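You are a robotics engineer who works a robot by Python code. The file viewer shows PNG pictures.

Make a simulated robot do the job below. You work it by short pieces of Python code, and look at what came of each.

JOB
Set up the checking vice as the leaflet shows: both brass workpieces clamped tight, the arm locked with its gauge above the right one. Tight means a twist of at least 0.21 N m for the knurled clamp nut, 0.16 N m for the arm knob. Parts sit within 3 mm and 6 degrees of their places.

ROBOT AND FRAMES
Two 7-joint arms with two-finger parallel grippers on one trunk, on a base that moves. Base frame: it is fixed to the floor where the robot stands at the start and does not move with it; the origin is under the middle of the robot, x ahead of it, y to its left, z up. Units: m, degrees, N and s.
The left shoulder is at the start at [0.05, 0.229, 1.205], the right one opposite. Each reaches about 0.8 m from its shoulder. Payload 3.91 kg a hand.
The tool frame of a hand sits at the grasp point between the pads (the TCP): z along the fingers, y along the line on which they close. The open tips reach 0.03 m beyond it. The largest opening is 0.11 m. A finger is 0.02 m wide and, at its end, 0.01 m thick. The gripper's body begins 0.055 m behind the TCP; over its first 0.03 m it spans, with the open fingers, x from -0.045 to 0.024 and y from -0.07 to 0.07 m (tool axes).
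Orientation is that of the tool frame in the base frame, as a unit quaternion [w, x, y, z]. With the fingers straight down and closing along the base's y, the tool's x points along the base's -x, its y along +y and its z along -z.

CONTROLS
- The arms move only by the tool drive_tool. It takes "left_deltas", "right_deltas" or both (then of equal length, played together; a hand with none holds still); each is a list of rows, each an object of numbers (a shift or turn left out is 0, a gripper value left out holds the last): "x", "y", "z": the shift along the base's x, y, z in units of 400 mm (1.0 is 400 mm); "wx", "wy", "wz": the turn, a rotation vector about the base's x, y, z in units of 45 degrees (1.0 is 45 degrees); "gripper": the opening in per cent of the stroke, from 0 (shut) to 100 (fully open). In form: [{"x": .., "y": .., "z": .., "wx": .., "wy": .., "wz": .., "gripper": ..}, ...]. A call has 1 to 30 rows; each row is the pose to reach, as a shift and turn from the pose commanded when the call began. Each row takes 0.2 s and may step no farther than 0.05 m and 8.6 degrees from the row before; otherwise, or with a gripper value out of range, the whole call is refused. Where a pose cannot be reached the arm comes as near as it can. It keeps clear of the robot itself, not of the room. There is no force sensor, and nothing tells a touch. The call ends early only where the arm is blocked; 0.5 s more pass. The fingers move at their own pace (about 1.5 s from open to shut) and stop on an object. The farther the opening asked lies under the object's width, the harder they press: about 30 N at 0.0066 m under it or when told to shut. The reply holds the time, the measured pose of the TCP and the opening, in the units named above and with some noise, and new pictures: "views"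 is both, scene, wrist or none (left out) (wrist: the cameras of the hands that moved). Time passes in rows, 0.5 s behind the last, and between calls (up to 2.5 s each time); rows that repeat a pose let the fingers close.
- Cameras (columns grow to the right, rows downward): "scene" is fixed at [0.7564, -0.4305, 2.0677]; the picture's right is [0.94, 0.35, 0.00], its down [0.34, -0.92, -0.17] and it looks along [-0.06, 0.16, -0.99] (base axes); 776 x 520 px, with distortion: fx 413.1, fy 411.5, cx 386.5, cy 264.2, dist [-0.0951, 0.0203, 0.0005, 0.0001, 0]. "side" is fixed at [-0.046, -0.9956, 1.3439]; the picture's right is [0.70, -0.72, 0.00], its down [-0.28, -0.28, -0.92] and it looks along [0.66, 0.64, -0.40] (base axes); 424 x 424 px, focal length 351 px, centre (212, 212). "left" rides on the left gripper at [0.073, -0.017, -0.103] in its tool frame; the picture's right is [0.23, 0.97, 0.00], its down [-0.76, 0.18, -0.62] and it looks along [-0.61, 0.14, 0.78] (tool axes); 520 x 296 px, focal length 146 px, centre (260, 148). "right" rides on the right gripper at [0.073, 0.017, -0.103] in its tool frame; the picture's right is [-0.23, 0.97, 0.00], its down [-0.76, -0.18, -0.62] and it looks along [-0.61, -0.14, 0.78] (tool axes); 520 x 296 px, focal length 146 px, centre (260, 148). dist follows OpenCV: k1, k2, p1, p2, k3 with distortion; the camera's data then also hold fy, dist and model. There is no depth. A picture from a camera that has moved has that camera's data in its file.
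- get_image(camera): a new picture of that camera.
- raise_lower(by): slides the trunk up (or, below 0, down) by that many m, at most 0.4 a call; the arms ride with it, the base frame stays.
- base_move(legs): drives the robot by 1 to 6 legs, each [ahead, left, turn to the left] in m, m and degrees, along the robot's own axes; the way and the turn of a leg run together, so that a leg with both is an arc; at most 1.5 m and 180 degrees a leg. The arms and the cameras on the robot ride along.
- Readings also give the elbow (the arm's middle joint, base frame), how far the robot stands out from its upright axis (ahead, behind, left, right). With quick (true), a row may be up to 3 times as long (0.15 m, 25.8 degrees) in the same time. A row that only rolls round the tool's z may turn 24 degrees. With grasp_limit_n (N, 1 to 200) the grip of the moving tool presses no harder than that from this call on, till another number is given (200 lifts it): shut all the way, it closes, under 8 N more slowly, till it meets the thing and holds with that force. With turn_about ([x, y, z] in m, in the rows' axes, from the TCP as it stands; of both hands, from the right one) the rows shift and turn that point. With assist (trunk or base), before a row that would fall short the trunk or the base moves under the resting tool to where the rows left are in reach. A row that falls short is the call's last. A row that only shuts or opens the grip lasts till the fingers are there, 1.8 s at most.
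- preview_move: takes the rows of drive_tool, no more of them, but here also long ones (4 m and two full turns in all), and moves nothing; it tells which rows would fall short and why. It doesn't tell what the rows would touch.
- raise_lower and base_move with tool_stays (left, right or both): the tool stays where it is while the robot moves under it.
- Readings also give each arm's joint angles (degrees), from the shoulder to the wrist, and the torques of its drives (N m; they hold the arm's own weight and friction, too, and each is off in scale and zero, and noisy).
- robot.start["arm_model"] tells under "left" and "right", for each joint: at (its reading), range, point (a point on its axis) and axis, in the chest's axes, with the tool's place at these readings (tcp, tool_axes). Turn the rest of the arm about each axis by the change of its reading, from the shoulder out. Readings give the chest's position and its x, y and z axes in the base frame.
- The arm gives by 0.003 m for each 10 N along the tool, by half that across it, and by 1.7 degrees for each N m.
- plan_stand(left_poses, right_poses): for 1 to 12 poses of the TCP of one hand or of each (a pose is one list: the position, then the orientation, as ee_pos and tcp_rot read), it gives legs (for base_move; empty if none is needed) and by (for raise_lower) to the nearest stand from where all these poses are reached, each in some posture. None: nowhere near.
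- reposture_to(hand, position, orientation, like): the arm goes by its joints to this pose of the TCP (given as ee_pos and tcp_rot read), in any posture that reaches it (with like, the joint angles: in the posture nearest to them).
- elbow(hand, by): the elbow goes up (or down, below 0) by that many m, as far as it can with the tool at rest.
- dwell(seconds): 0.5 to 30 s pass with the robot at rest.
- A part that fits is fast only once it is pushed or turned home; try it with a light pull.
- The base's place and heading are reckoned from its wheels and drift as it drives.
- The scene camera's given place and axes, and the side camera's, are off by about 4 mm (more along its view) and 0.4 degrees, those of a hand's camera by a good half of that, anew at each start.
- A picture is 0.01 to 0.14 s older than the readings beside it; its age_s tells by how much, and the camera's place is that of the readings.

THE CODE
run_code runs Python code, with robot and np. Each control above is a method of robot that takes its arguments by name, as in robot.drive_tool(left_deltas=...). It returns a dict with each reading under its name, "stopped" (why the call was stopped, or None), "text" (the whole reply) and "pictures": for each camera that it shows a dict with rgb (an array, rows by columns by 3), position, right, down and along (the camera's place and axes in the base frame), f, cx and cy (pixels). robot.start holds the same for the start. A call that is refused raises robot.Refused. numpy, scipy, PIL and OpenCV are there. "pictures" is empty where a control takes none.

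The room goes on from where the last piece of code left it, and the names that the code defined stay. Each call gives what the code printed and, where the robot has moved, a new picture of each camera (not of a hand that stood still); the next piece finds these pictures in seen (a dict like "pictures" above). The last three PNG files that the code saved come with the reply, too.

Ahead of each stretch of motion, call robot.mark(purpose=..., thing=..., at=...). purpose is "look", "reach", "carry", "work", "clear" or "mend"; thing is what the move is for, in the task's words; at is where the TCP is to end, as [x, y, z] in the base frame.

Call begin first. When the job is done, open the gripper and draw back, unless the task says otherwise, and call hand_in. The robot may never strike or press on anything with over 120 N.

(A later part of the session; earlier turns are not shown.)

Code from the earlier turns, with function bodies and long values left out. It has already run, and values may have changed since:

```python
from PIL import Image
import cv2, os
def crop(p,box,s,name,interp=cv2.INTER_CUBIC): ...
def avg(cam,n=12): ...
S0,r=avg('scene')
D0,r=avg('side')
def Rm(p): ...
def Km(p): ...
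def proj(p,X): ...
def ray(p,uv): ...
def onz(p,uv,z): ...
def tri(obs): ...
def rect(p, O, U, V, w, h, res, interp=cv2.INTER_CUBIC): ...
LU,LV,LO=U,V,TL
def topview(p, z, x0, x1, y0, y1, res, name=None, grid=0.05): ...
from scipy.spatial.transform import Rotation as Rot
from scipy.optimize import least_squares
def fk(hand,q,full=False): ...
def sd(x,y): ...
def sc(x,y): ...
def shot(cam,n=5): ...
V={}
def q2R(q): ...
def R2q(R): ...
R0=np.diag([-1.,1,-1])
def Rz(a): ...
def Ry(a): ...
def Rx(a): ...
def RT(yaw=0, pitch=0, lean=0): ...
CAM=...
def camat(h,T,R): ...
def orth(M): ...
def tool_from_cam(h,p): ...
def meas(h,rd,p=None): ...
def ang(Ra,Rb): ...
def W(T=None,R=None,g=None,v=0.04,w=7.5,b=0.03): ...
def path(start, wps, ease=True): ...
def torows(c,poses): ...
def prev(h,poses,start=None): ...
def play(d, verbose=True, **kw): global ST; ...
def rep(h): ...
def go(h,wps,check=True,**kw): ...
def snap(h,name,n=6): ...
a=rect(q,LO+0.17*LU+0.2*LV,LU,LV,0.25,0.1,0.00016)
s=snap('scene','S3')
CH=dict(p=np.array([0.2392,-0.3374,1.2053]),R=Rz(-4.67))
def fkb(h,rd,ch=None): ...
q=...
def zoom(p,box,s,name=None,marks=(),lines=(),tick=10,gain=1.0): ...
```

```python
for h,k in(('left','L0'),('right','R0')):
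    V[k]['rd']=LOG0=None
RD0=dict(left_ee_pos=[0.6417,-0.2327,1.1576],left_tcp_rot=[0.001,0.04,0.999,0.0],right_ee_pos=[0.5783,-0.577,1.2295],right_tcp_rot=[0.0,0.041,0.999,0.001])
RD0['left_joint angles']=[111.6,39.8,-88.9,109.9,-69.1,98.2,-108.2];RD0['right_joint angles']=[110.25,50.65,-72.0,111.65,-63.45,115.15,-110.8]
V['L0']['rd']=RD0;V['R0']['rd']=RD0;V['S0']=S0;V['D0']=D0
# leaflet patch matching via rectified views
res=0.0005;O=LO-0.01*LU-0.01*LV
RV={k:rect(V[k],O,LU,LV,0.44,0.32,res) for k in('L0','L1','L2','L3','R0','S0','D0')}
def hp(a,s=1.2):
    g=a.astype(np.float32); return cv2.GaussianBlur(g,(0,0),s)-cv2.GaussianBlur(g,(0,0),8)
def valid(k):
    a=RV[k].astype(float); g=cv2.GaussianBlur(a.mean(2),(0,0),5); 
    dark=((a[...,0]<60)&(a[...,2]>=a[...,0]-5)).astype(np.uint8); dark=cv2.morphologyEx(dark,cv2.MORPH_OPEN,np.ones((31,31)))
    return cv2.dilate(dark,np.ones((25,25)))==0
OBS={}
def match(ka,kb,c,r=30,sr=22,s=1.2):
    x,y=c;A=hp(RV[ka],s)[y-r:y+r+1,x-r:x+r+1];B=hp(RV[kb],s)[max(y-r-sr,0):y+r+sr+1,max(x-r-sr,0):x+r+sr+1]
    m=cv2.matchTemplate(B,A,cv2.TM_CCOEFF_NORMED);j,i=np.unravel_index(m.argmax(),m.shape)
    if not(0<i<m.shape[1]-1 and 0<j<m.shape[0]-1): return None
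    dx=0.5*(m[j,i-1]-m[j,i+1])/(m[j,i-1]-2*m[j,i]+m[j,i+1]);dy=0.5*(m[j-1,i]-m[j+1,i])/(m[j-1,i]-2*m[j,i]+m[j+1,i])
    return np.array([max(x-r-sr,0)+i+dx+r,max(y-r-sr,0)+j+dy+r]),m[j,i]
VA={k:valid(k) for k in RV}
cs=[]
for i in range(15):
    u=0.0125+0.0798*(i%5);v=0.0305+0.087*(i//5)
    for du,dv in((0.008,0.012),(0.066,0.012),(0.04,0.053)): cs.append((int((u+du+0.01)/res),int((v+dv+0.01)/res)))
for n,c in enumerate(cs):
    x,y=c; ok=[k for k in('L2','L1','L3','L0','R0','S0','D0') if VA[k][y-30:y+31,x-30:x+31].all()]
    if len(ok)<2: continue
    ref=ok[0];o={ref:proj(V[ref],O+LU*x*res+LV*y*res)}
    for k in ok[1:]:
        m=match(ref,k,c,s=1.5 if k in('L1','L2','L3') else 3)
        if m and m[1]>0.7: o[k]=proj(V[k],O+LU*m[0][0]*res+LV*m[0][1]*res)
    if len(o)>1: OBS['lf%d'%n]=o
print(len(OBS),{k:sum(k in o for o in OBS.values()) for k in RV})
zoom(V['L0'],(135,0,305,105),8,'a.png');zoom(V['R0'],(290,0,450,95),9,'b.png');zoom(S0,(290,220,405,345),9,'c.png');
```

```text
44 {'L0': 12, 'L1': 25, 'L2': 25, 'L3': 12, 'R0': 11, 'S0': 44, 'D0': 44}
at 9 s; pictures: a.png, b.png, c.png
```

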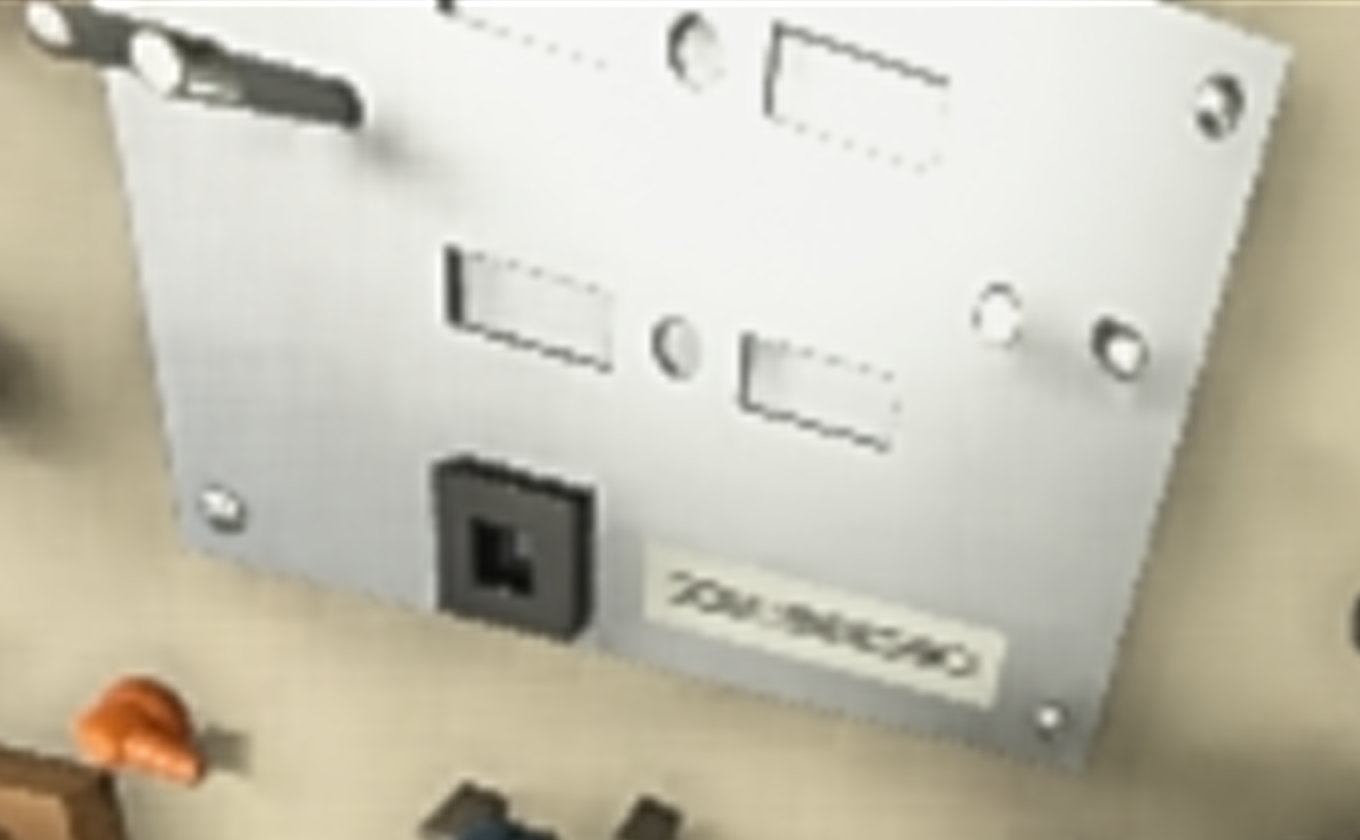

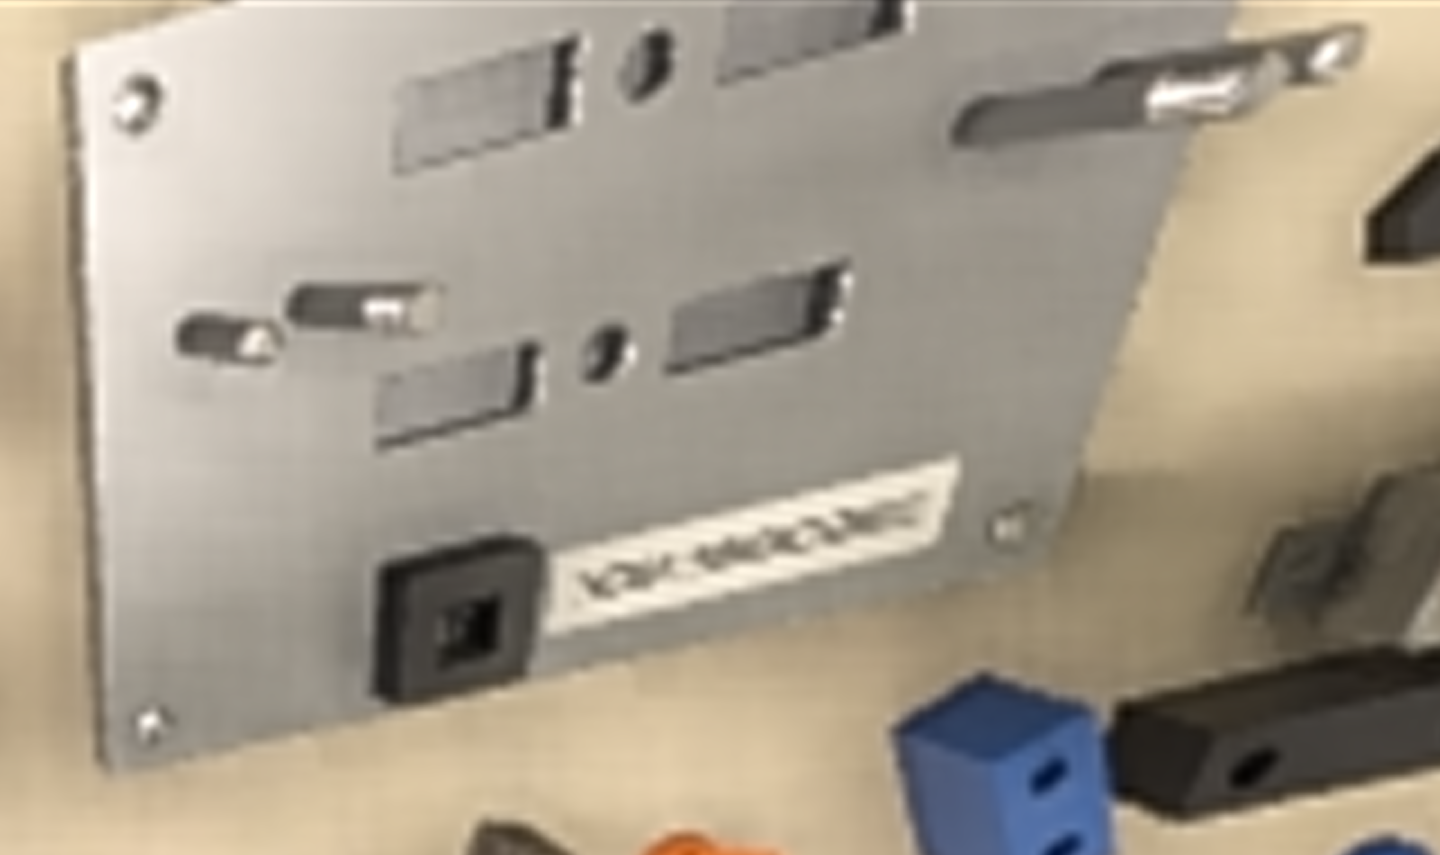

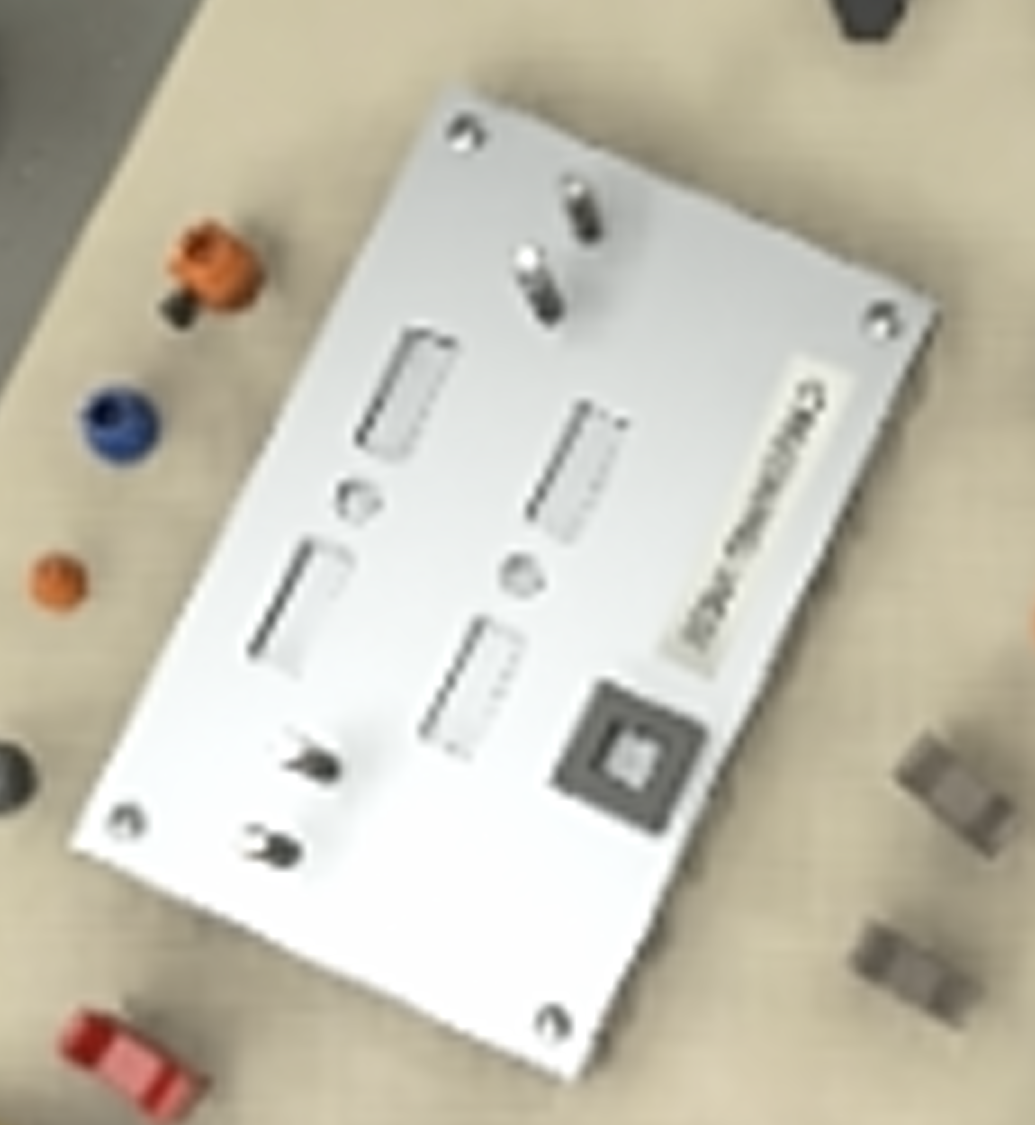

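```python
def Z(k,box,s): return lambda x,y:(k,np.array([box[0]+x/s,box[1]+y/s]))
def add(name,*obs):
    o=OBS.setdefault(name,{})
    for k,uv in obs: o[k]=np.array(uv,float)
l0=Z('L0',(135,0),8);r0=Z('R0',(290,0),9);s0=Z('S0',(290,220),9)
d0=lambda x,y:('D0',sd(x,y)); s0c=lambda x,y:('S0',sc(x,y))
l0b=Z('L0',(-1/3,-1/3),3);r0b=Z('R0',(-1/3,-1/3),3)
l1=Z('L1',(370,0),6);l2=Z('L2',(350,0),5);l3=Z('L3',(220,50),10);l3b=Z('L3',(100-.39,-.39),4.5);s0z=Z('S0',(440-.44,130-.44),8);d0z=Z('D0',(150-.44,100-.44),8)
add('pFL',l0(1295,47),s0(452,85),d0(361,316));add('pBL',l0(1085,775),r0(1055,568),s0(940,303))
add('pBR',l0(185,552),r0(110,773),s0(575,1083),d0(789,372));add('pFR',r0(75,50),s0(68,845),d0(597,468))
add('sFL',l0(1219,105),s0(466,133),d0(385,314));add('sBL',l0(1050,717),r0(1010,525),s0(884,320),d0(543,261))
add('sBR',l0(222,508),r0(150,723),s0(553,1023),d0(761,369));add('sFR',r0(137,103),s0(127,822),d0(598,442))
add('hF',l0(695,51),r0(648,65),s0(358,500),d0(505,365));add('hB',l0(677,347),r0(607,353),s0(523,575),d0(570,339))
add('labFL',l0(1007,637),r0(962,453),s0(797,350));add('labBL',l0(995,713),r0(937,548),s0(853,377));add('labFR',l0(647,538),s0(658,655));add('labBR',l0(645,617),s0(712,682))
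add('Lin',l0(998,316),r0(1278,77),s0(526,255),d0(470,213));add('Lout',l0(1125,353),r0(1352,45),s0(572,185),d0(447,223))
add('Rin',l0(150,60),r0(430,310),d0(614,284));add('Rout',l0(43,18),r0(270,343),d0(644,321))
add('kFR',l0(432,466),r0(398,580),s0(550,787));add('kFL',l0(577,502),r0(545,548),s0(603,677));add('kBL',l0(573,643),r0(525,680),s0(710,722));add('kBR',l0(438,610),r0(393,705),s0(660,838))
add('nut1',r0b(610,49),s0c(133,821),d0(828,661));add('nut2',l0b(368,138),r0b(834,244),s0c(373,762),d0(841,426))
add('armh',r0b(760,60),s0c(215,729),d0(716,540));add('armq',r0b(784,184),s0c(298,768),d0(819,485))
add('gauge',l0b(91,291),r0b(698,428),s0c(417,1020),d0(1222,364));add('brass1',l0b(1177,285),s0c(596,157),d0(283,159))
add('tFL',l0b(1473,30),('S0',(368.5,114)),d0(49,228))
add('blueA1',l0b(800,361),r0b(1219,258),s0c(611,462));add('blueA2',l0b(805,388),r0b(1221,283),s0c(642,462))
add('plFR',l1(790,313),l2(478,603),l3(688,727),s0z(232,928),d0z(527,628));add('plBR',l1(340,565),l2(205,717),s0z(437,1027),d0z(663,603))
add('plFL',l3b(1517,708),s0z(483,350),d0z(240,530))
add('mFRt',l1(757,528),l2(477,757),s0z(315,903),d0z(553,556));add('mBRt',l1(497,645),l2(312,802),s0z(420,948),d0z(615,538))
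add('lfBL',l2(254,201),l3b(622,196),l0b(783,413),r0b(1167,330))
add('lfTL',('S0',(513,280.5)),('D0',(256,129.5)),r0b(1314,604))
add('Y1',l2(528,427),l3(685,388),d0z(517,715));add('Y2',l1(519,178),l2(281,482),l3(380,490),d0z(611,718))
add('cen1',l3b(1293,54),s0c(678,352),l0b(922,397),r0b(1362,242));add('bl1',l3b(1175,445),s0z(185,717),d0z(378,660))
add('cupfar',l3(260,885),s0z(585,1043))
def dpose(p,x):  # small correction: x[:3] position (world), x[3:] rotvec (world)
    q=dict(p);q['position']=p['position']+x[:3];M=Rm(p)@Rot.from_rotvec(x[3:]).as_matrix().T;q['right'],q['down'],q['along']=M;return q
HE={'left':np.zeros(6),'right':np.zeros(6)}
def handcam(h,T,R,he=None):
    he=HE[h] if he is None else he
    c,M=CAM[h];A=M@Rot.from_rotvec(he[3:]).as_matrix().T@R.T
    return dict(position=T+R@(c+he[:3]),right=A[0],down=A[1],along=A[2],f=145.5,cx=259.5,cy=147.5)
def toolread(k):
    q=V[k];h=q['cam'];rd=q['rd'];Tc,Rc=tool_from_cam(h,q)
    return np.array(rd[h+'_ee_pos']),orth(q2R(rd[h+'_tcp_rot'])+Rc)
from scipy.sparse import lil_matrix
def BA(views,names,verbose=True):
    hv=[k for k in views if V[k]['cam'] in HE];fx=[k for k in views if k not in hv]
    TR={k:toolread(k) for k in hv}
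    def cams(x):
        C={}
        for i,k in enumerate(views):
            d=x[12+6*i:18+6*i]
            if k in hv:
                h=V[k]['cam'];T,R=TR[k];C[k]=handcam(h,T+d[:3],Rot.from_rotvec(d[3:]).as_matrix()@R,x[:6] if h=='left' else x[6:12])
            else: C[k]=dpose({a:b for a,b in V[k].items() if a not in('rgb','rgbf')},d)
        return C
    n0=12+6*len(views);x0=np.zeros(n0);C=cams(x0)
    names=[n for n in names if sum(k in views for k in OBS[n])>1]
    X0=np.array([tri([(C[k],uv) for k,uv in OBS[n].items() if k in views])[0] for n in names])
    idx={k:[i for i,n in enumerate(names) if k in OBS[n]] for k in views};uvs={k:np.array([OBS[names[i]][k] for i in idx[k]]) for k in views}
    sg={k:np.array([0.25 if names[i].startswith('lf') and names[i][2].isdigit() else 0.45 for i in idx[k]]) for k in views}
    pr=np.r_[[.0025]*3,[.005]*3,[.0025]*3,[.005]*3,np.concatenate([[.001]*3+[.002]*3 if k in hv else [.008]*3+[.008]*3 for k in views])]
    def f(x):
        C=cams(x);X=x[n0:].reshape(-1,3);r=[]
        for k in views:
            e=((proj(C[k],X[idx[k]])-uvs[k])/sg[k][:,None]).ravel(); r.append(e/np.sqrt(np.sqrt(1+e*e/4)))
        return np.r_[np.concatenate(r),x[:n0]/pr]
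    s=least_squares(f,np.r_[x0,X0.ravel()],x_scale=0.001)
    x=s.x;C=cams(x);X=x[n0:].reshape(-1,3);cov=np.linalg.inv(s.jac.T@s.jac);sdv=np.sqrt(np.diag(cov))
    if verbose:
        print('HE left',x[:6]*1e3,'sd',sdv[:6]*1e3);print('HE right',x[6:12]*1e3,'sd',sdv[6:12]*1e3)
        for i,k in enumerate(views):
            e=proj(C[k],X[idx[k]])-uvs[k];print(k,np.round(x[12+6*i:18+6*i]*1e3,1),'rms',np.sqrt((e**2).mean()).round(2),[(names[j],np.round(ee,1)) for j,ee in zip(idx[k],e) if np.abs(ee).max()>1.3])
    return C,dict(zip(names,X)),x
S0['cam']='scene';D0['cam']='side'
C,PT,x=BA(['L0','L1','L2','L3','R0','S0','D0'],list(OBS))
for n,X in PT.items():
    if not(n.startswith('lf') and n[2].isdigit()): print(n,X,end='; ')
```

```text
HE left [ 1.4863  0.6916 -1.0035  2.5303  0.1519 -2.9402] sd [1.561  1.906  1.6839 2.3323 2.8824 2.3172]
HE right [-1.9235 -0.8343  1.577   3.0709 -0.4996 -0.1661] sd [1.7327 1.8646 1.6591 2.9734 3.1889 2.7261]
L0 [-0.3  0.3 -0.1 -1.1 -0.7  0.8] rms 0.17 []
L1 [-0.1  0.1  0.7 -0.4 -0.2 -0.2] rms 0.09 []
L2 [ 0.1  0.1 -0.9  1.5  0.6  0.4] rms 0.12 []
L3 [-0.  -0.4  0.5 -0.4  0.2 -0.2] rms 0.13 []
R0 [ 0.3 -0.2 -0.3 -0.5  0.   0. ] rms 0.24 []
S0 [  1.5  -1.    2.9   6.4   3.5 -10.4] rms 2.25 [('cupfar', array([-0.3, 28.7]))]
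D0 [-2.5  2.5  1.8  1.   2.2 -5.3] rms 0.26 [('plFR', array([2. , 1.2]))]
pFL [ 0.5173 -0.1792  0.8707]; pBL [ 0.6964 -0.195   0.8763]; pBR [ 0.6723 -0.4738  0.8715]; pFR [ 0.4921 -0.4587  0.8676]; sFL [ 0.5299 -0.1943  0.8732]; sBL [ 0.681  -0.2085  0.8735]; sBR [ 0.6589 -0.459   0.8734]; sFR [ 0.5075 -0.4456  0.8739]; hF [ 0.5398 -0.3216  0.8719]; hB [ 0.5995 -0.3267  0.8728]; labFL [ 0.6575 -0.2263  0.8735]; labBL [ 0.6808 -0.2278  0.874 ]; labFR [ 0.6487 -0.3368  0.8698]; labBR [ 0.6698 -0.3381  0.8724]; Lin [ 0.5763 -0.2415  0.9573]; Lout [ 0.5791 -0.2123  0.9389]; Rin [ 0.5624 -0.4071  0.9561]; Rout [ 0.5595 -0.4362  0.9387]; kFR [ 0.6348 -0.3893  0.8922]; kFL [ 0.6378 -0.3503  0.8943]; kBL [ 0.6746 -0.3534  0.8944]; kBR [ 0.6714 -0.3919  0.8935]; nut1 [ 0.4412 -0.6745  0.8696]; nut2 [ 0.6371 -0.5417  0.8693]; armh [ 0.4833 -0.5651  0.869 ]; armq [ 0.5715 -0.5727  0.8684]; gauge [ 0.7582 -0.7333  0.9395]; brass1 [0.6367 0.0968 0.8995]; tFL [0.4587 0.2216 0.8473]; blueA1 [ 0.7541 -0.1954  0.8946]; blueA2 [ 0.7826 -0.1851  0.893 ]; plFR [ 0.8898 -0.1156  0.9277]; plBR [ 0.9685 -0.1214  0.9283]; plFL [0.9107 0.1284 0.93  ]; mFRt [ 0.9103 -0.1034  0.9614]; mBRt [ 0.9509 -0.1081  0.9637]; lfBL [ 0.8436 -0.1966  0.8533]; lfTL [ 0.9938 -0.2099  1.1141]; Y1 [ 0.8637 -0.1244  0.8954]; Y2 [ 0.888  -0.1606  0.8961]; cen1 [ 0.7802 -0.0662  0.8873]; bl1 [ 0.8519 -0.0379  0.9054]; cupfar [ 1.0629 -0.1728  0.8538];
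at 9 s; pictures: none, as the robot has not moved
```

```python
del OBS['cupfar']
C,PT,x=BA(['L0','L1','L2','L3','R0','S0','D0'],list(OBS),False)
HE['left']=x[:6].copy();HE['right']=x[6:12].copy();print(x[:12]*1e3)
def cv(k,base=None):
    q=dict(V[k]);q.update({a:b for a,b in C[base or k].items() if a in('position','right','down','along','f','cx','cy')});return q
ZT=0.848
for uv in [(259.8,103.5),(267.6,105.5)]: print(onz(C['L3'],uv,ZT))
for z in(0.884,0.888,0.892):
    print(z,[onz(C['L3'],uv,z) for uv in [(256.6,119.6),(265.8,121.3),(253,133.4),(259.8,135.2)]])
print('far cup',onz(C['L3'],(247.5,129),ZT+0.005))
# R1 from R0 + scene
zoom(cv('R0'),(262,18,298,60),22,'a.png');zoom(cv('D0'),(222,248,256,284),24,'b.png')
a=topview(cv('S3','S0'),1.11,0.70,0.92,-0.28,-0.06,0.00025,'c.png',grid=0.02)
print(toolread('L3')[0])
```

```text
[ 1.4871  0.6988 -1.0365  2.5917  0.3099 -2.9451 -1.9151 -0.8283  1.5793  3.0621 -0.481  -0.2232]
[ 0.9418 -0.1553  0.848 ]
[ 0.9434 -0.14    0.848 ]
0.884 [array([ 0.9463, -0.1571,  0.884 ]), array([ 0.9468, -0.1403,  0.884 ]), array([ 0.9908, -0.1594,  0.884 ]), array([ 0.9935, -0.1449,  0.884 ])]
0.888 [array([ 0.9415, -0.1573,  0.888 ]), array([ 0.9421, -0.1408,  0.888 ]), array([ 0.985 , -0.1595,  0.888 ]), array([ 0.9877, -0.1453,  0.888 ])]
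0.892 [array([ 0.9368, -0.1574,  0.892 ]), array([ 0.9373, -0.1414,  0.892 ]), array([ 0.9793, -0.1596,  0.892 ]), array([ 0.9818, -0.1457,  0.892 ])]
far cup [ 1.0214 -0.1731  0.853 ]
[ 0.8527 -0.1555  0.9867]
at 9 s; pictures: a.png, b.png, c.png
```

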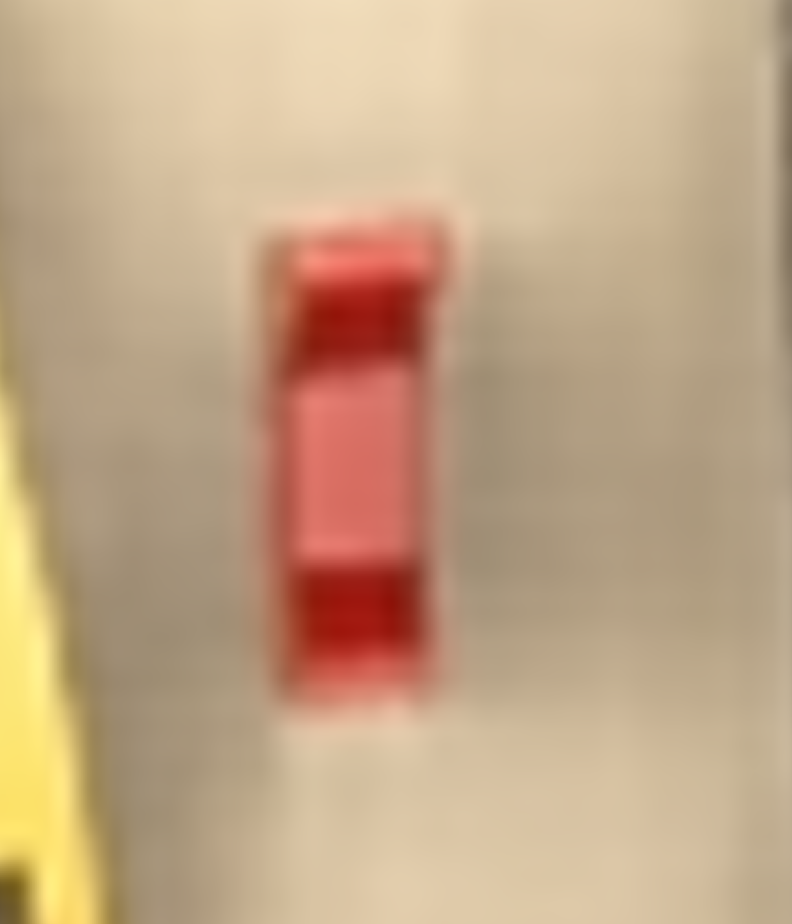

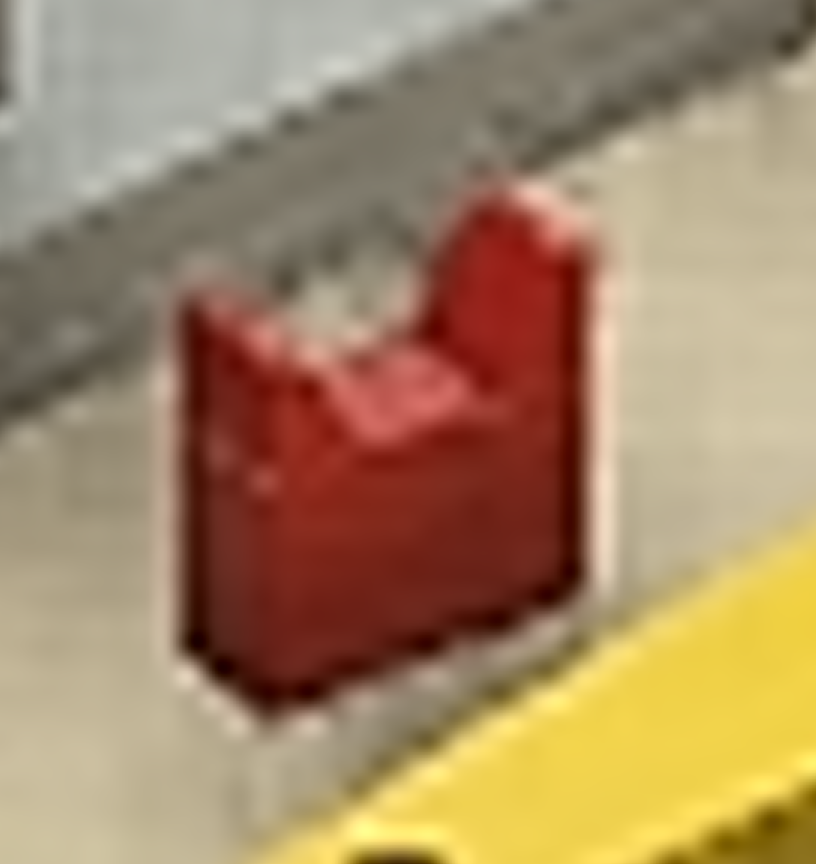

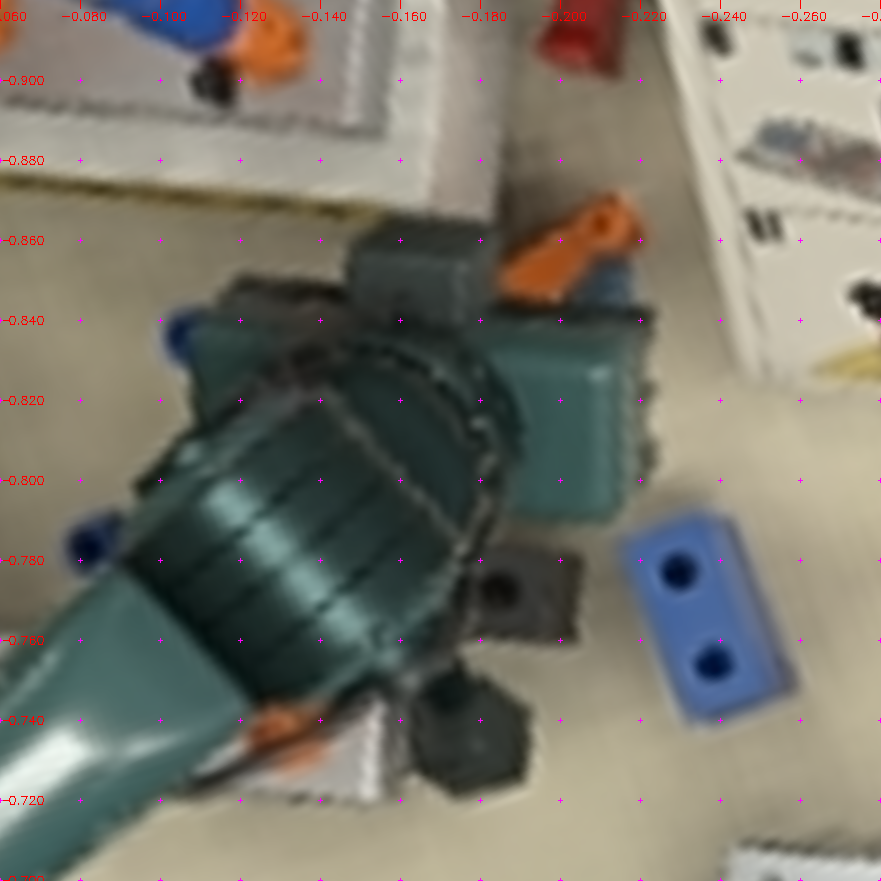

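```python
def toolcam(h): return handcam(h,np.zeros(3),np.eye(3))
def onplane(p,uv,n,d):
    v=ray(p,uv);t=(d-p['position']@n)/(v@n);return p['position']+v*t
tc=toolcam('left');ex=np.array([1.,0,0])
for nm,(k,uv) in dict(tipA_out=l3(140,615),tipA_in=l3(233,630),stepA_in=l3(100,745),stepA_out=l3(30,757),tipB_in=l3(592,707),tipB_out=l3(672,728),stepB_in=l3(718,872),stepB_out=l3(775,897),rootA=l3b(503,710),rootB=l3b(945,795),carrA=l3b(485,717)).items():
    print(nm,np.round(onplane(tc,uv,ex,0.01)*1e3,1))
print('tipB far',onplane(tc,l3(543,850)[1],ex,-0.01)*1e3)
for uv in [l0b(445,460),l0b(1100,562),l0b(355,575),l0b(1170,668),l0b(115,870),l0b(1300,880)]: print(np.round(onplane(tc,uv[1],ex,0.024)*1e3,1))
# hose axis
print('hose',tri([(C['L1'],l1(770,830)[1]),(C['L2'],l2(540,1000)[1]),(C['D0'],d0z(553,430)[1])]))
print('hose base',tri([(C['L1'],l1(735,625)[1]),(C['L2'],l2(478,812)[1]),(C['D0'],d0z(553,535)[1])]))
print('hose top',tri([(C['S0'],s0z(565,695)[1]),(C['D0'],d0z(553,85)[1])]),'tip',tri([(C['S0'],s0z(470,648)[1]),(C['D0'],d0z(510,97)[1])]))
print('handle',tri([(C['L2'],l2(640,930)[1]),(C['S0'],s0z(375,808)[1])]))
T,R=toolread('L3')
def box(lo,hi): return np.array([[x,y,z] for x in(lo[0],hi[0]) for y in(lo[1],hi[1]) for z in(lo[2],hi[2])],float)
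BE=[(0,1),(2,3),(4,5),(6,7),(0,2),(1,3),(4,6),(5,7),(0,4),(1,5),(2,6),(3,7)]
def boxlines(p,B): uv=proj(p,B);return [uv[[i,j]] for i,j in BE]
def circ(c,r,n=24,ax=(0,1)):
    t=np.linspace(0,2*np.pi,n+1);X=np.tile(np.asarray(c,float),(n+1,1));X[:,ax[0]]+=r*np.cos(t);X[:,ax[1]]+=r*np.sin(t);return X
def gl(p,T,R,h,w):
    L=[]
    for B in [box((-.024,-.054,-.115),(.024,.054,-.055)),box((-.045,-.017,-.10),(-.024,.017,-.06)),box((-.01,w/2,-.055),(.01,w/2+.01,.03)),box((-.01,-w/2-.01,-.055),(.01,-w/2,.03))]:
        L+=boxlines(p,B@R.T+T)
    L+=[(proj(p,circ([0,0,z],0.035)@R.T+T),(255,255,0)) for z in(-.115,-.15,-.19)]
    return L,[proj(p,T+R@CAM[h][0])]
p=cv('S1','S0');T0,R0_=toolread('L0');L,M=gl(p,T0,R0_,'left',0.11);zoom(p,(310,185,400,270),10,'a.png',M,L,gain=1.4)
p=cv('S3','S0');L,M=gl(p,T,R,'left',0.035);zoom(p,(400,195,480,275),11,'b.png',M,L,gain=1.4)
p=cv('S0');Ts=np.array(robot.start['left_ee_pos'])+[0,0.006,0];L,M=gl(p,Ts,q2R(robot.start['left_tcp_rot']),'left',0.11);zoom(p,(270,0,350,105),9,'c.png',M,L,gain=1.4);
```

```text
tipA_out [ 10.  -26.6  27.3]
tipA_in [ 10.  -17.6  28.4]
stepA_in [ 10.  -26.4   2.3]
stepA_out [ 10.  -31.4  -1.7]
tipB_in [10.  19.3 28.8]
tipB_out [10.  27.8 28. ]
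stepB_in [10.  28.1  2.2]
stepB_out [10. 33.  0.]
rootA [ 10.  -30.9 -39.3]
rootB [ 10.   32.6 -41.3]
carrA [ 10.  -32.8 -41.1]
tipB far [-10.      20.5413  32.2516]
[ 24.  -53.3 -57.1]
[ 24.   54.9 -55.8]
[ 24.  -51.9 -75.9]
[ 24.   54.4 -74.4]
[ 24.  -50.7 -99. ]
[ 24.   52.5 -96.6]
hose (array([ 0.9345, -0.0804,  1.0176]), [array([ 3.5, -0.5]), array([-3.1, -2. ]), array([ 0.1, -0.7])])
hose base (array([ 0.931 , -0.0822,  0.9671]), [array([-1.3, -1.1]), array([-0.6, -1.1]), array([-0.3, -0.9])])
hose top (array([ 0.9291, -0.0848,  1.1777]), [array([-0.1, -0.3]), array([0.2, 0. ])]) tip (array([ 0.9012, -0.0814,  1.1751]), [array([0.2, 0.5]), array([-0.4, -0.1])])
handle (array([ 0.9125, -0.0769,  1.0032]), [array([-2.1, -0.1]), array([-0.3, -0.5])])
at 9 s; pictures: a.png, b.png, c.png
```

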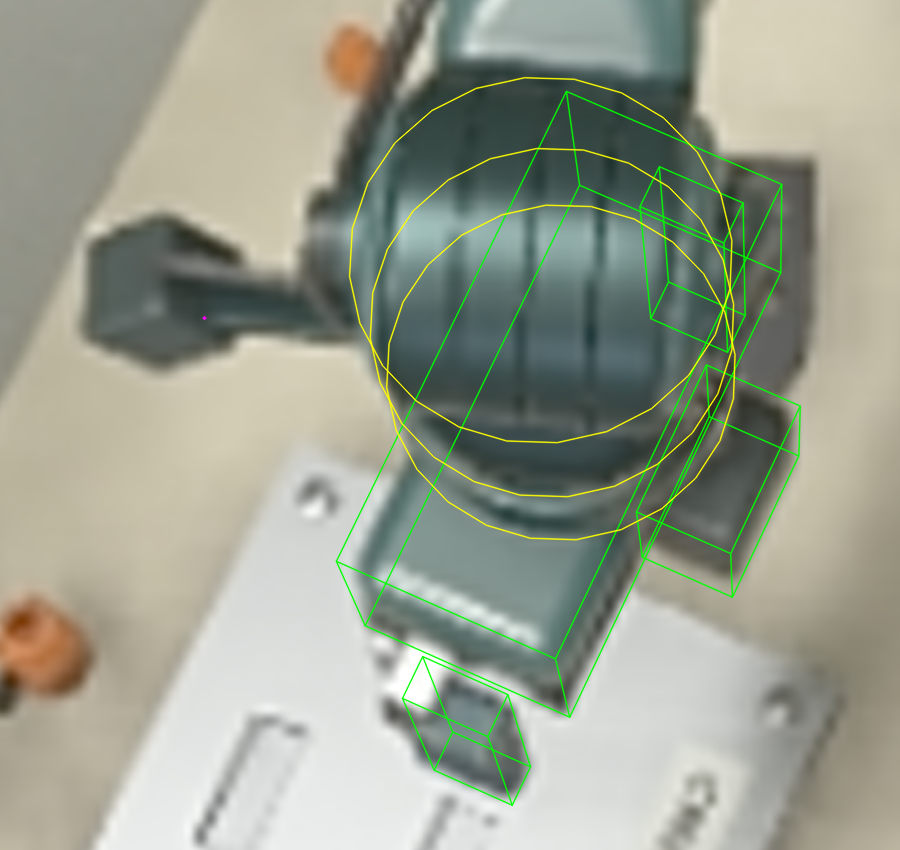

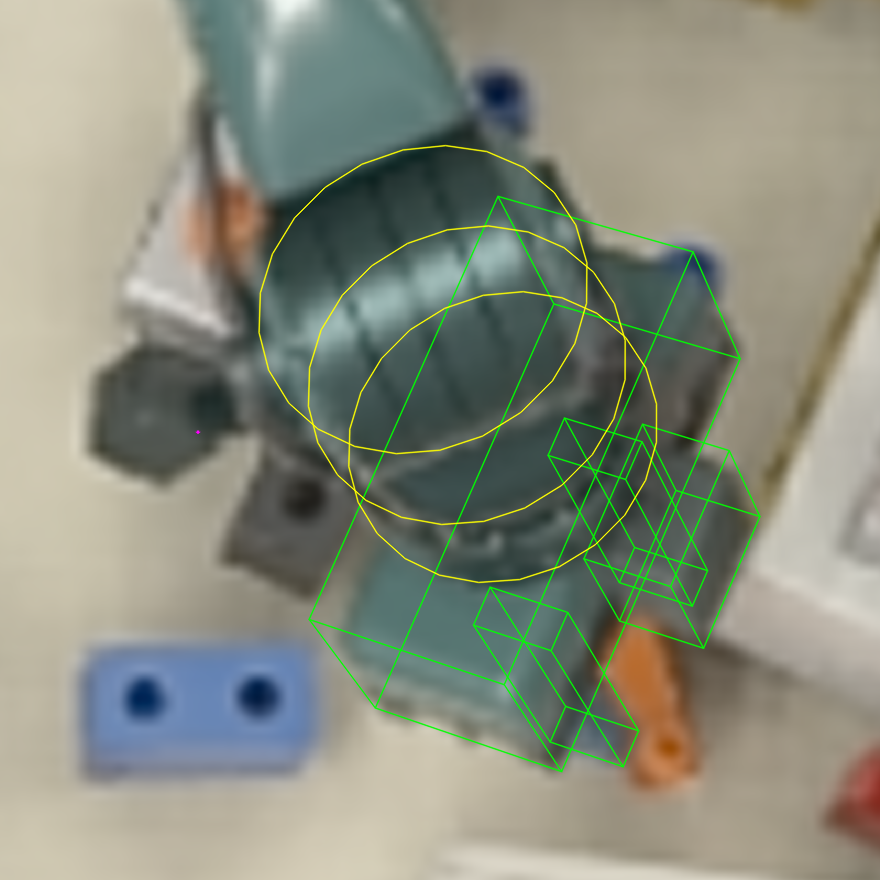

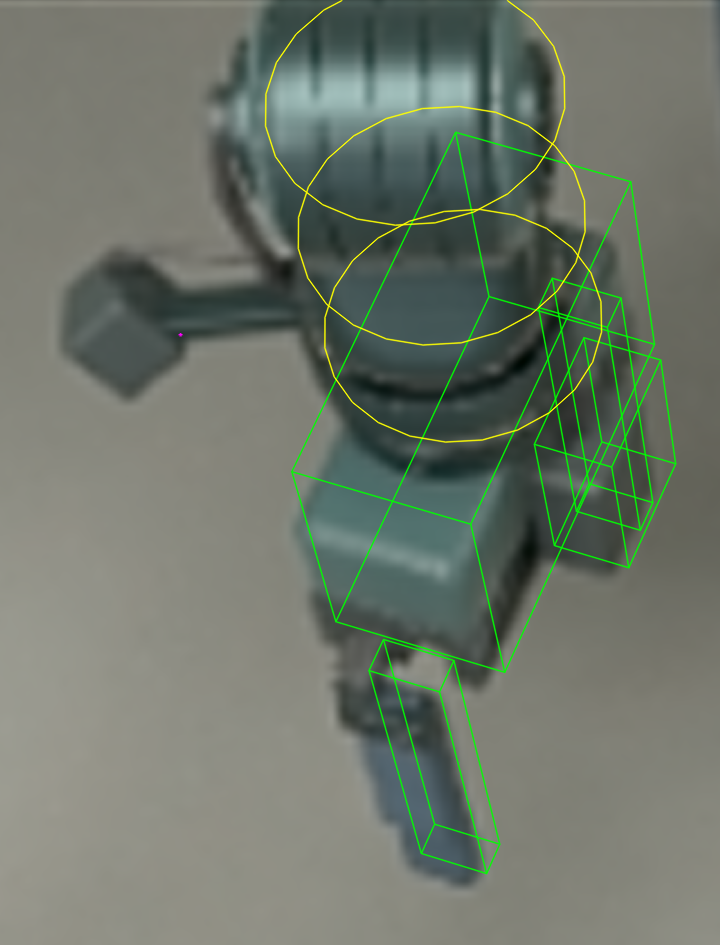

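```python
YAWT=-4.8
def sd_box(X,c,R,hs):
    q=np.abs((X-c)@R)-hs;return np.linalg.norm(np.maximum(q,0),axis=-1)+np.minimum(q.max(-1),0)
def sd_cyl(X,c,r,z0,z1):
    q=np.stack([np.linalg.norm(X[...,:2]-np.asarray(c)[:2],axis=-1)-r,np.abs(X[...,2]-(z0+z1)/2)-(z1-z0)/2],-1)
    return np.linalg.norm(np.maximum(q,0),axis=-1)+np.minimum(q.max(-1),0)
def EB(cx,cy,yaw,lx,ly,z0,z1): 
    c=np.array([cx,cy,(z0+z1)/2]);R=Rz(yaw);hs=np.array([lx/2,ly/2,(z1-z0)/2]);return lambda X:sd_box(X,c,R,hs)
def EC(cx,cy,r,z0,z1): return lambda X:sd_cyl(X,(cx,cy),r,z0,z1)
lfp=np.array([X for n,X in PT.items() if n.startswith('lf') and n[2].isdigit()]);cen=lfp.mean(0);nrm=np.linalg.svd(lfp-cen)[2][2];nrm*=-np.sign(nrm[0]);print('leaf normal',nrm)
LU2=np.cross(nrm,[0,0,1.]);LU2/=np.linalg.norm(LU2);LU2*=-np.sign(LU2[1]);LV2=np.cross(nrm,LU2);LV2*=-np.sign(LV2[2]);print(LU2,np.degrees(np.arctan2(LU2[0],-LU2[1])))
for k,uv in [l2(254,201),l2(50,928),l1(470,2),l1(35,1190),l3b(622,196),l3b(507,700)]:
    X=onplane(C[k],uv,nrm,cen@nrm);print(k,X,'u',(X-PT['lfBL'])@LU2)
ENV={}
cL=PT['lfBL']+LU2*0.2105-LV2*0.151-nrm*0.002;RL=np.array([LU2,LV2,nrm]).T
ENV['leaflet']=lambda X:sd_box(X,cL,RL,np.array([0.2105,0.152,0.002]))
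ex_,ey_=Rz(YAWT)[:,0],Rz(YAWT)[:,1]
c=PT['plFR']+ex_*0.04+ey_*0.123;ENV['plinth']=EB(c[0],c[1],YAWT,0.08,0.246,ZT,0.929)
c=PT['mFRt']+ex_*0.02+ey_*0.11;ENV['sman']=EB(c[0],c[1],YAWT,0.041,0.221,0.928,0.963)
for i in range(3):
    c=np.array([0.9315,-0.0825,0])+ey_*0.085*i
    ENV['hose%d'%i]=EC(c[0],c[1],0.0135,0.96,1.18);ENV['hand%d'%i]=EB(c[0]-0.02,c[1]+0.002,YAWT,0.02,0.008,0.99,1.02)
ENV['noz0']=EB(0.912,-0.082,YAWT,0.03,0.014,1.165,1.185)
c=np.array([0.9315,-0.0825,0])+ey_*0.085;ENV['noz1']=EB(c[0],c[1],YAWT,0.03,0.07,1.10,1.18)
ENV['Y']=EB(0.876,-0.1425,-56,0.066,0.02,ZT,0.897)
ENV['cupfar']=EC(1.022,-0.173,0.013,ZT,0.882);ENV['cupfar2']=EC(1.03,-0.10,0.013,ZT,0.882)
ENV['bl1']=EC(0.852,-0.038,0.013,ZT,0.906);ENV['blueA']=EB(0.768,-0.190,20,0.06,0.028,ZT,0.894);ENV['centre']=EB(0.776,-0.097,-90-4,0.09,0.03,ZT,0.888)
ENV['table']=lambda X:X[...,2]-ZT
def boxpts(lo,hi,st=0.005):
    ax=[np.linspace(a,b,max(2,int(np.ceil((b-a)/st))+1)) for a,b in zip(lo,hi)]
    G=np.stack(np.meshgrid(*ax,indexing='ij'),-1).reshape(-1,3)
    return G[(np.isclose(G,lo)|np.isclose(G,hi)).any(1)]
def sph(c,r,n=60):
    i=np.arange(n)+.5;ph=np.arccos(1-2*i/n);th=np.pi*(1+5**.5)*i;return c+r*np.c_[np.cos(th)*np.sin(ph),np.sin(th)*np.sin(ph),np.cos(ph)]
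from functools import lru_cache
@lru_cache(None)
def gpts(h,w):
    c,M=CAM[h];cc=c-M[2]*0.012
    Ps=[boxpts((-.024,-.054,-.105),(.024,.054,-.055),.006),boxpts((-.045,-.017,-.10),(-.024,.017,-.06),.007),sph(cc,0.017)]
    for s in(-1,1):
        for lo,hi in[((-.01,w/2,0),(.01,w/2+.01,.03)),((-.01,w/2,-.055),(.01,w/2+.015,0.002))]: Ps.append(boxpts(lo,hi)*[1,s,1])
    Ps+=[circ([0,0,z],0.034 if z>-0.16 else 0.042) for z in np.arange(-.105,-.23,-.008)]
    Ps+=[sph(cc*t+(1-t)*np.array([0.03,cc[1]*.4,-0.135]),0.006,12) for t in np.linspace(0,1,6)]
    return np.concatenate(Ps)
def clear(h,T,R,w,env=None,extra=None,skip=()):
    G=gpts(h,round(w,3))
    if extra is not None: G=np.r_[G,extra]
    X=G@R.T+T;d={k:f(X).min() for k,f in (env or ENV).items() if k not in skip};return d
def worst(d,n=4): return [(k,round(v*1e3,1)) for k,v in sorted(d.items(),key=lambda kv:kv[1])[:n]]
B4=np.array([0.9645,-0.1503,ZT]);
xs,zs=np.meshgrid(np.arange(-.0215,.022,.001),np.arange(.0005,.04,.001));mV=zs<np.clip(0.027+(np.abs(xs)-0.009)*1.5,0.027,0.04);VF=np.c_[xs[mV],0*xs[mV],zs[mV]]
near={k:ENV[k] for k in('leaflet','plinth','sman','hose0','hand0','noz0','Y','cupfar','blueA','centre','table')}
from scipy.optimize import differential_evolution
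def famA(x,h='left'):
    p,dy,ln,a,z,s=x;R=RT(YAWT+dy,p,ln);tip=B4+Rz(YAWT)@np.array([a,s,z]);T=tip-R[:,2]*0.03
    L=(VF@Rz(YAWT).T+B4-T)@R;m=(np.abs(L[:,0])<0.01)&(L[:,2]<0.028)
    need=2*(np.abs(L[(np.abs(L[:,0])<0.01)&(L[:,2]<0.03),1]).max()+0.008) if m.any() else 0.016
    return T,R,m.sum(),need+0.004
for area in(120,200,300):
    def cost(x):
        T,R,A,w=famA(x);return -min(clear('left',T,R,w,near).values())*1e3+0.2*max(0,area-A)+0.02*(abs(x[1])+abs(x[2]))
    s=differential_evolution(cost,[(0,70),(-15,15),(-10,10),(-.02,.022),(.005,.035),(-.002,.002)],seed=0,maxiter=25,popsize=10,polish=False)
    T,R,A,w=famA(s.x);print('A',area,s.x,T,A,w,worst(clear('left',T,R,w,near)))
```

```text
leaf normal [-0.8632  0.0726  0.4996]
[-0.0838 -0.9965  0.    ] -4.809732577553871
L2 [ 0.8426 -0.1978  0.8552] u 0.001248842261381883
L2 [ 0.9352 -0.205   1.0164] u 0.0006601189322298611
L1 [ 0.863  -0.1981  0.8905] u -0.00016329942379286698
L1 [ 0.9902 -0.2092  1.112 ] u 0.0003037963266911942
L3 [ 0.8425 -0.1962  0.8548] u -0.0003451917184507772
L3 [ 0.9136 -0.2071  0.9794] u 0.004579613067790533
A 120 [  0.3318 -14.8238   4.7331   0.0217   0.0192  -0.0018] [ 0.9866 -0.1515  0.8971] 166 0.02336699938724805 [('plinth', np.float64(16.0)), ('table', np.float64(17.4)), ('cupfar', np.float64(17.8)), ('leaflet', np.float64(21.7))]
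A 200 [  0.0722 -13.6039   0.0017   0.0219   0.017    0.0013] [ 0.9864 -0.1509  0.895 ] 198 0.027346578990647696 [('plinth', np.float64(15.2)), ('leaflet', np.float64(15.6)), ('table', np.float64(17.0)), ('cupfar', np.float64(17.9))]
A 300 [  0.1575 -14.3196   0.6131   0.0182   0.0124  -0.001 ] [ 0.9826 -0.1524  0.8904] 295 0.0234947666184945 [('table', np.float64(12.2)), ('plinth', np.float64(12.4)), ('leaflet', np.float64(14.4)), ('sman', np.float64(20.9))]
at 9 s; pictures: none, as the robot has not moved
```

```python
def famB(x,side):
    ln,dy,p,s,z=x
    R=Rz(YAWT+dy)@Rx(-ln)@Ry(-p)@Rz(-90*side)@R0   # side=+1: camera to the left (+y)
    tip=B4+Rz(YAWT)@np.array([0,s,z]);return tip-R[:,2]*0.03,R
for h in('left','right'):
  for side in(1,-1):
    for zt,pm in((0.022,3),(0.022,15)):
        def cost(x):
            T,R=famB(np.r_[x,zt],side);w=0.044*np.cos(np.radians(x[1]))+0.016*abs(np.sin(np.radians(x[1])))+0.02*abs(np.sin(np.radians(x[2])))+0.010
            return -min(clear(h,T,R,w,near).values())*1e3+0.03*(abs(x[1])+abs(x[2]))
        s=differential_evolution(cost,[(-30,30),(-25,25),(-pm,pm),(-.003,.003)],seed=0,maxiter=20,popsize=8,polish=False)
        T,R=famB(np.r_[s.x,zt],side);print(h,side,pm,s.x,T,R[:,0],worst(clear(h,T,R,0.056,near)))
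```

```text
left 1 3 [-1.2572 -9.9944 -1.4599  0.0011] [ 0.9652 -0.15    0.9   ] [0.2553 0.9666 0.0219] [('sman', np.float64(9.9)), ('hose0', np.float64(9.9)), ('leaflet', np.float64(10.4)), ('cupfar', np.float64(10.4))]
left 1 15 [-27.5634  24.7684  -9.4575   0.0025] [ 0.974  -0.159   0.8962] [-0.3027  0.8332  0.4627] [('leaflet', np.float64(11.1)), ('cupfar', np.float64(11.4)), ('table', np.float64(11.8)), ('plinth', np.float64(18.4))]
left -1 3 [-1.6418 -9.2322 -2.0235  0.0024] [ 0.9655 -0.149   0.9   ] [-0.2424 -0.9698 -0.0287] [('sman', np.float64(9.8)), ('leaflet', np.float64(9.9)), ('plinth', np.float64(10.0)), ('cupfar', np.float64(10.3))]
left -1 15 [  0.9626  13.3281 -14.014    0.0029] [ 0.9719 -0.1458  0.8991] [ 0.1483 -0.9888  0.0168] [('sman', np.float64(11.9)), ('cupfar', np.float64(12.5)), ('table', np.float64(12.6)), ('plinth', np.float64(17.9))]
right 1 3 [ 1.2588 16.983  -2.9998  0.0029] [ 0.9661 -0.1464  0.9   ] [-0.211   0.9772 -0.022 ] [('sman', np.float64(16.4)), ('hose0', np.float64(16.6)), ('cupfar', np.float64(16.9)), ('table', np.float64(19.8))]
right 1 15 [ 0.6814 21.0824 -6.0937  0.0019] [ 0.9676 -0.1472  0.8998] [-0.2804  0.9598 -0.0119] [('hose0', np.float64(17.7)), ('table', np.float64(17.8)), ('cupfar', np.float64(18.1)), ('sman', np.float64(18.4))]
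right -1 3 [-2.402  19.0863 -2.9971 -0.0024] [ 0.9661 -0.1535  0.8999] [ 0.2466 -0.9682 -0.0419] [('sman', np.float64(7.1)), ('leaflet', np.float64(7.2)), ('cupfar', np.float64(13.4)), ('table', np.float64(19.6))]
right -1 15 [ -6.2981  24.6718 -11.9222  -0.0022] [ 0.9712 -0.1534  0.8992] [ 0.3379 -0.9348 -0.1097] [('sman', np.float64(12.9)), ('leaflet', np.float64(13.0)), ('table', np.float64(13.1)), ('cupfar', np.float64(14.9))]
at 9 s; pictures: none, as the robot has not moved
```

```python
p=cv('D1','D0');Cc=CH['p'];Rc=CH['R']
L=[]
for z,r_ in((0.848,0.13),(0.80,0.13),(1.0,0.13)):
    t=np.linspace(0,2*np.pi,41);X=np.c_[0.11*np.cos(t),0.16*np.sin(t),0*t]@Rc.T+[Cc[0],Cc[1],z];L.append(proj(p,X))
zoom(p,(0,160,230,424),4.5,'a.png',lines=L,gain=1.3)
ey=Rc[:,1]
for uv in[(122,295),(119,280),(105,250),(112,215),(120,325),(160,380),(185,400),(12,300),(40,260)]:
    print(uv,[np.round(Rc.T@(onplane(p,uv,ey,Cc@ey+o)-[Cc[0],Cc[1],0]),3) for o in(0,-0.06,-0.12,-0.18)])
print('edge dist',(PT['tFL']-Cc)@Rz(YAWT)[:,0])
```

```text
(122, 295) [array([ 0.068, -0.   ,  0.82 ]), array([ 0.041, -0.06 ,  0.867]), array([ 0.015, -0.12 ,  0.913]), array([-0.012, -0.18 ,  0.96 ])]
(119, 280) [array([ 0.065, -0.   ,  0.865]), array([ 0.039, -0.06 ,  0.907]), array([ 0.012, -0.12 ,  0.95 ]), array([-0.014, -0.18 ,  0.993])]
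(105, 250) [array([ 0.042, -0.   ,  0.956]), array([ 0.017, -0.06 ,  0.99 ]), array([-0.007, -0.12 ,  1.025]), array([-0.032, -0.18 ,  1.059])]
(112, 215) [array([ 0.068, -0.   ,  1.034]), array([ 0.042, -0.06 ,  1.061]), array([ 0.015, -0.12 ,  1.089]), array([-0.012, -0.18 ,  1.117])]
(120, 325) [array([ 0.053, -0.   ,  0.736]), array([ 0.028, -0.06 ,  0.79 ]), array([ 0.002, -0.12 ,  0.844]), array([-0.023, -0.18 ,  0.898])]
(160, 380) [array([ 0.153, -0.   ,  0.47 ]), array([ 0.119, -0.06 ,  0.548]), array([ 0.085, -0.12 ,  0.625]), array([ 0.05 , -0.18 ,  0.703])]
(185, 400) [array([ 0.24 , -0.   ,  0.313]), array([ 0.198, -0.06 ,  0.404]), array([ 0.156, -0.12 ,  0.496]), array([ 0.114, -0.18 ,  0.588])]
(12, 300) [array([-0.157, -0.   ,  0.919]), array([-0.163, -0.06 ,  0.957]), array([-0.17 , -0.12 ,  0.995]), array([-0.177, -0.18 ,  1.033])]
(40, 260) [array([-0.093, -0.   ,  0.983]), array([-0.105, -0.06 ,  1.016]), array([-0.118, -0.12 ,  1.048]), array([-0.13, -0.18,  1.08])]
edge dist 0.17182177775580898
at 9 s; pictures: a.png
```

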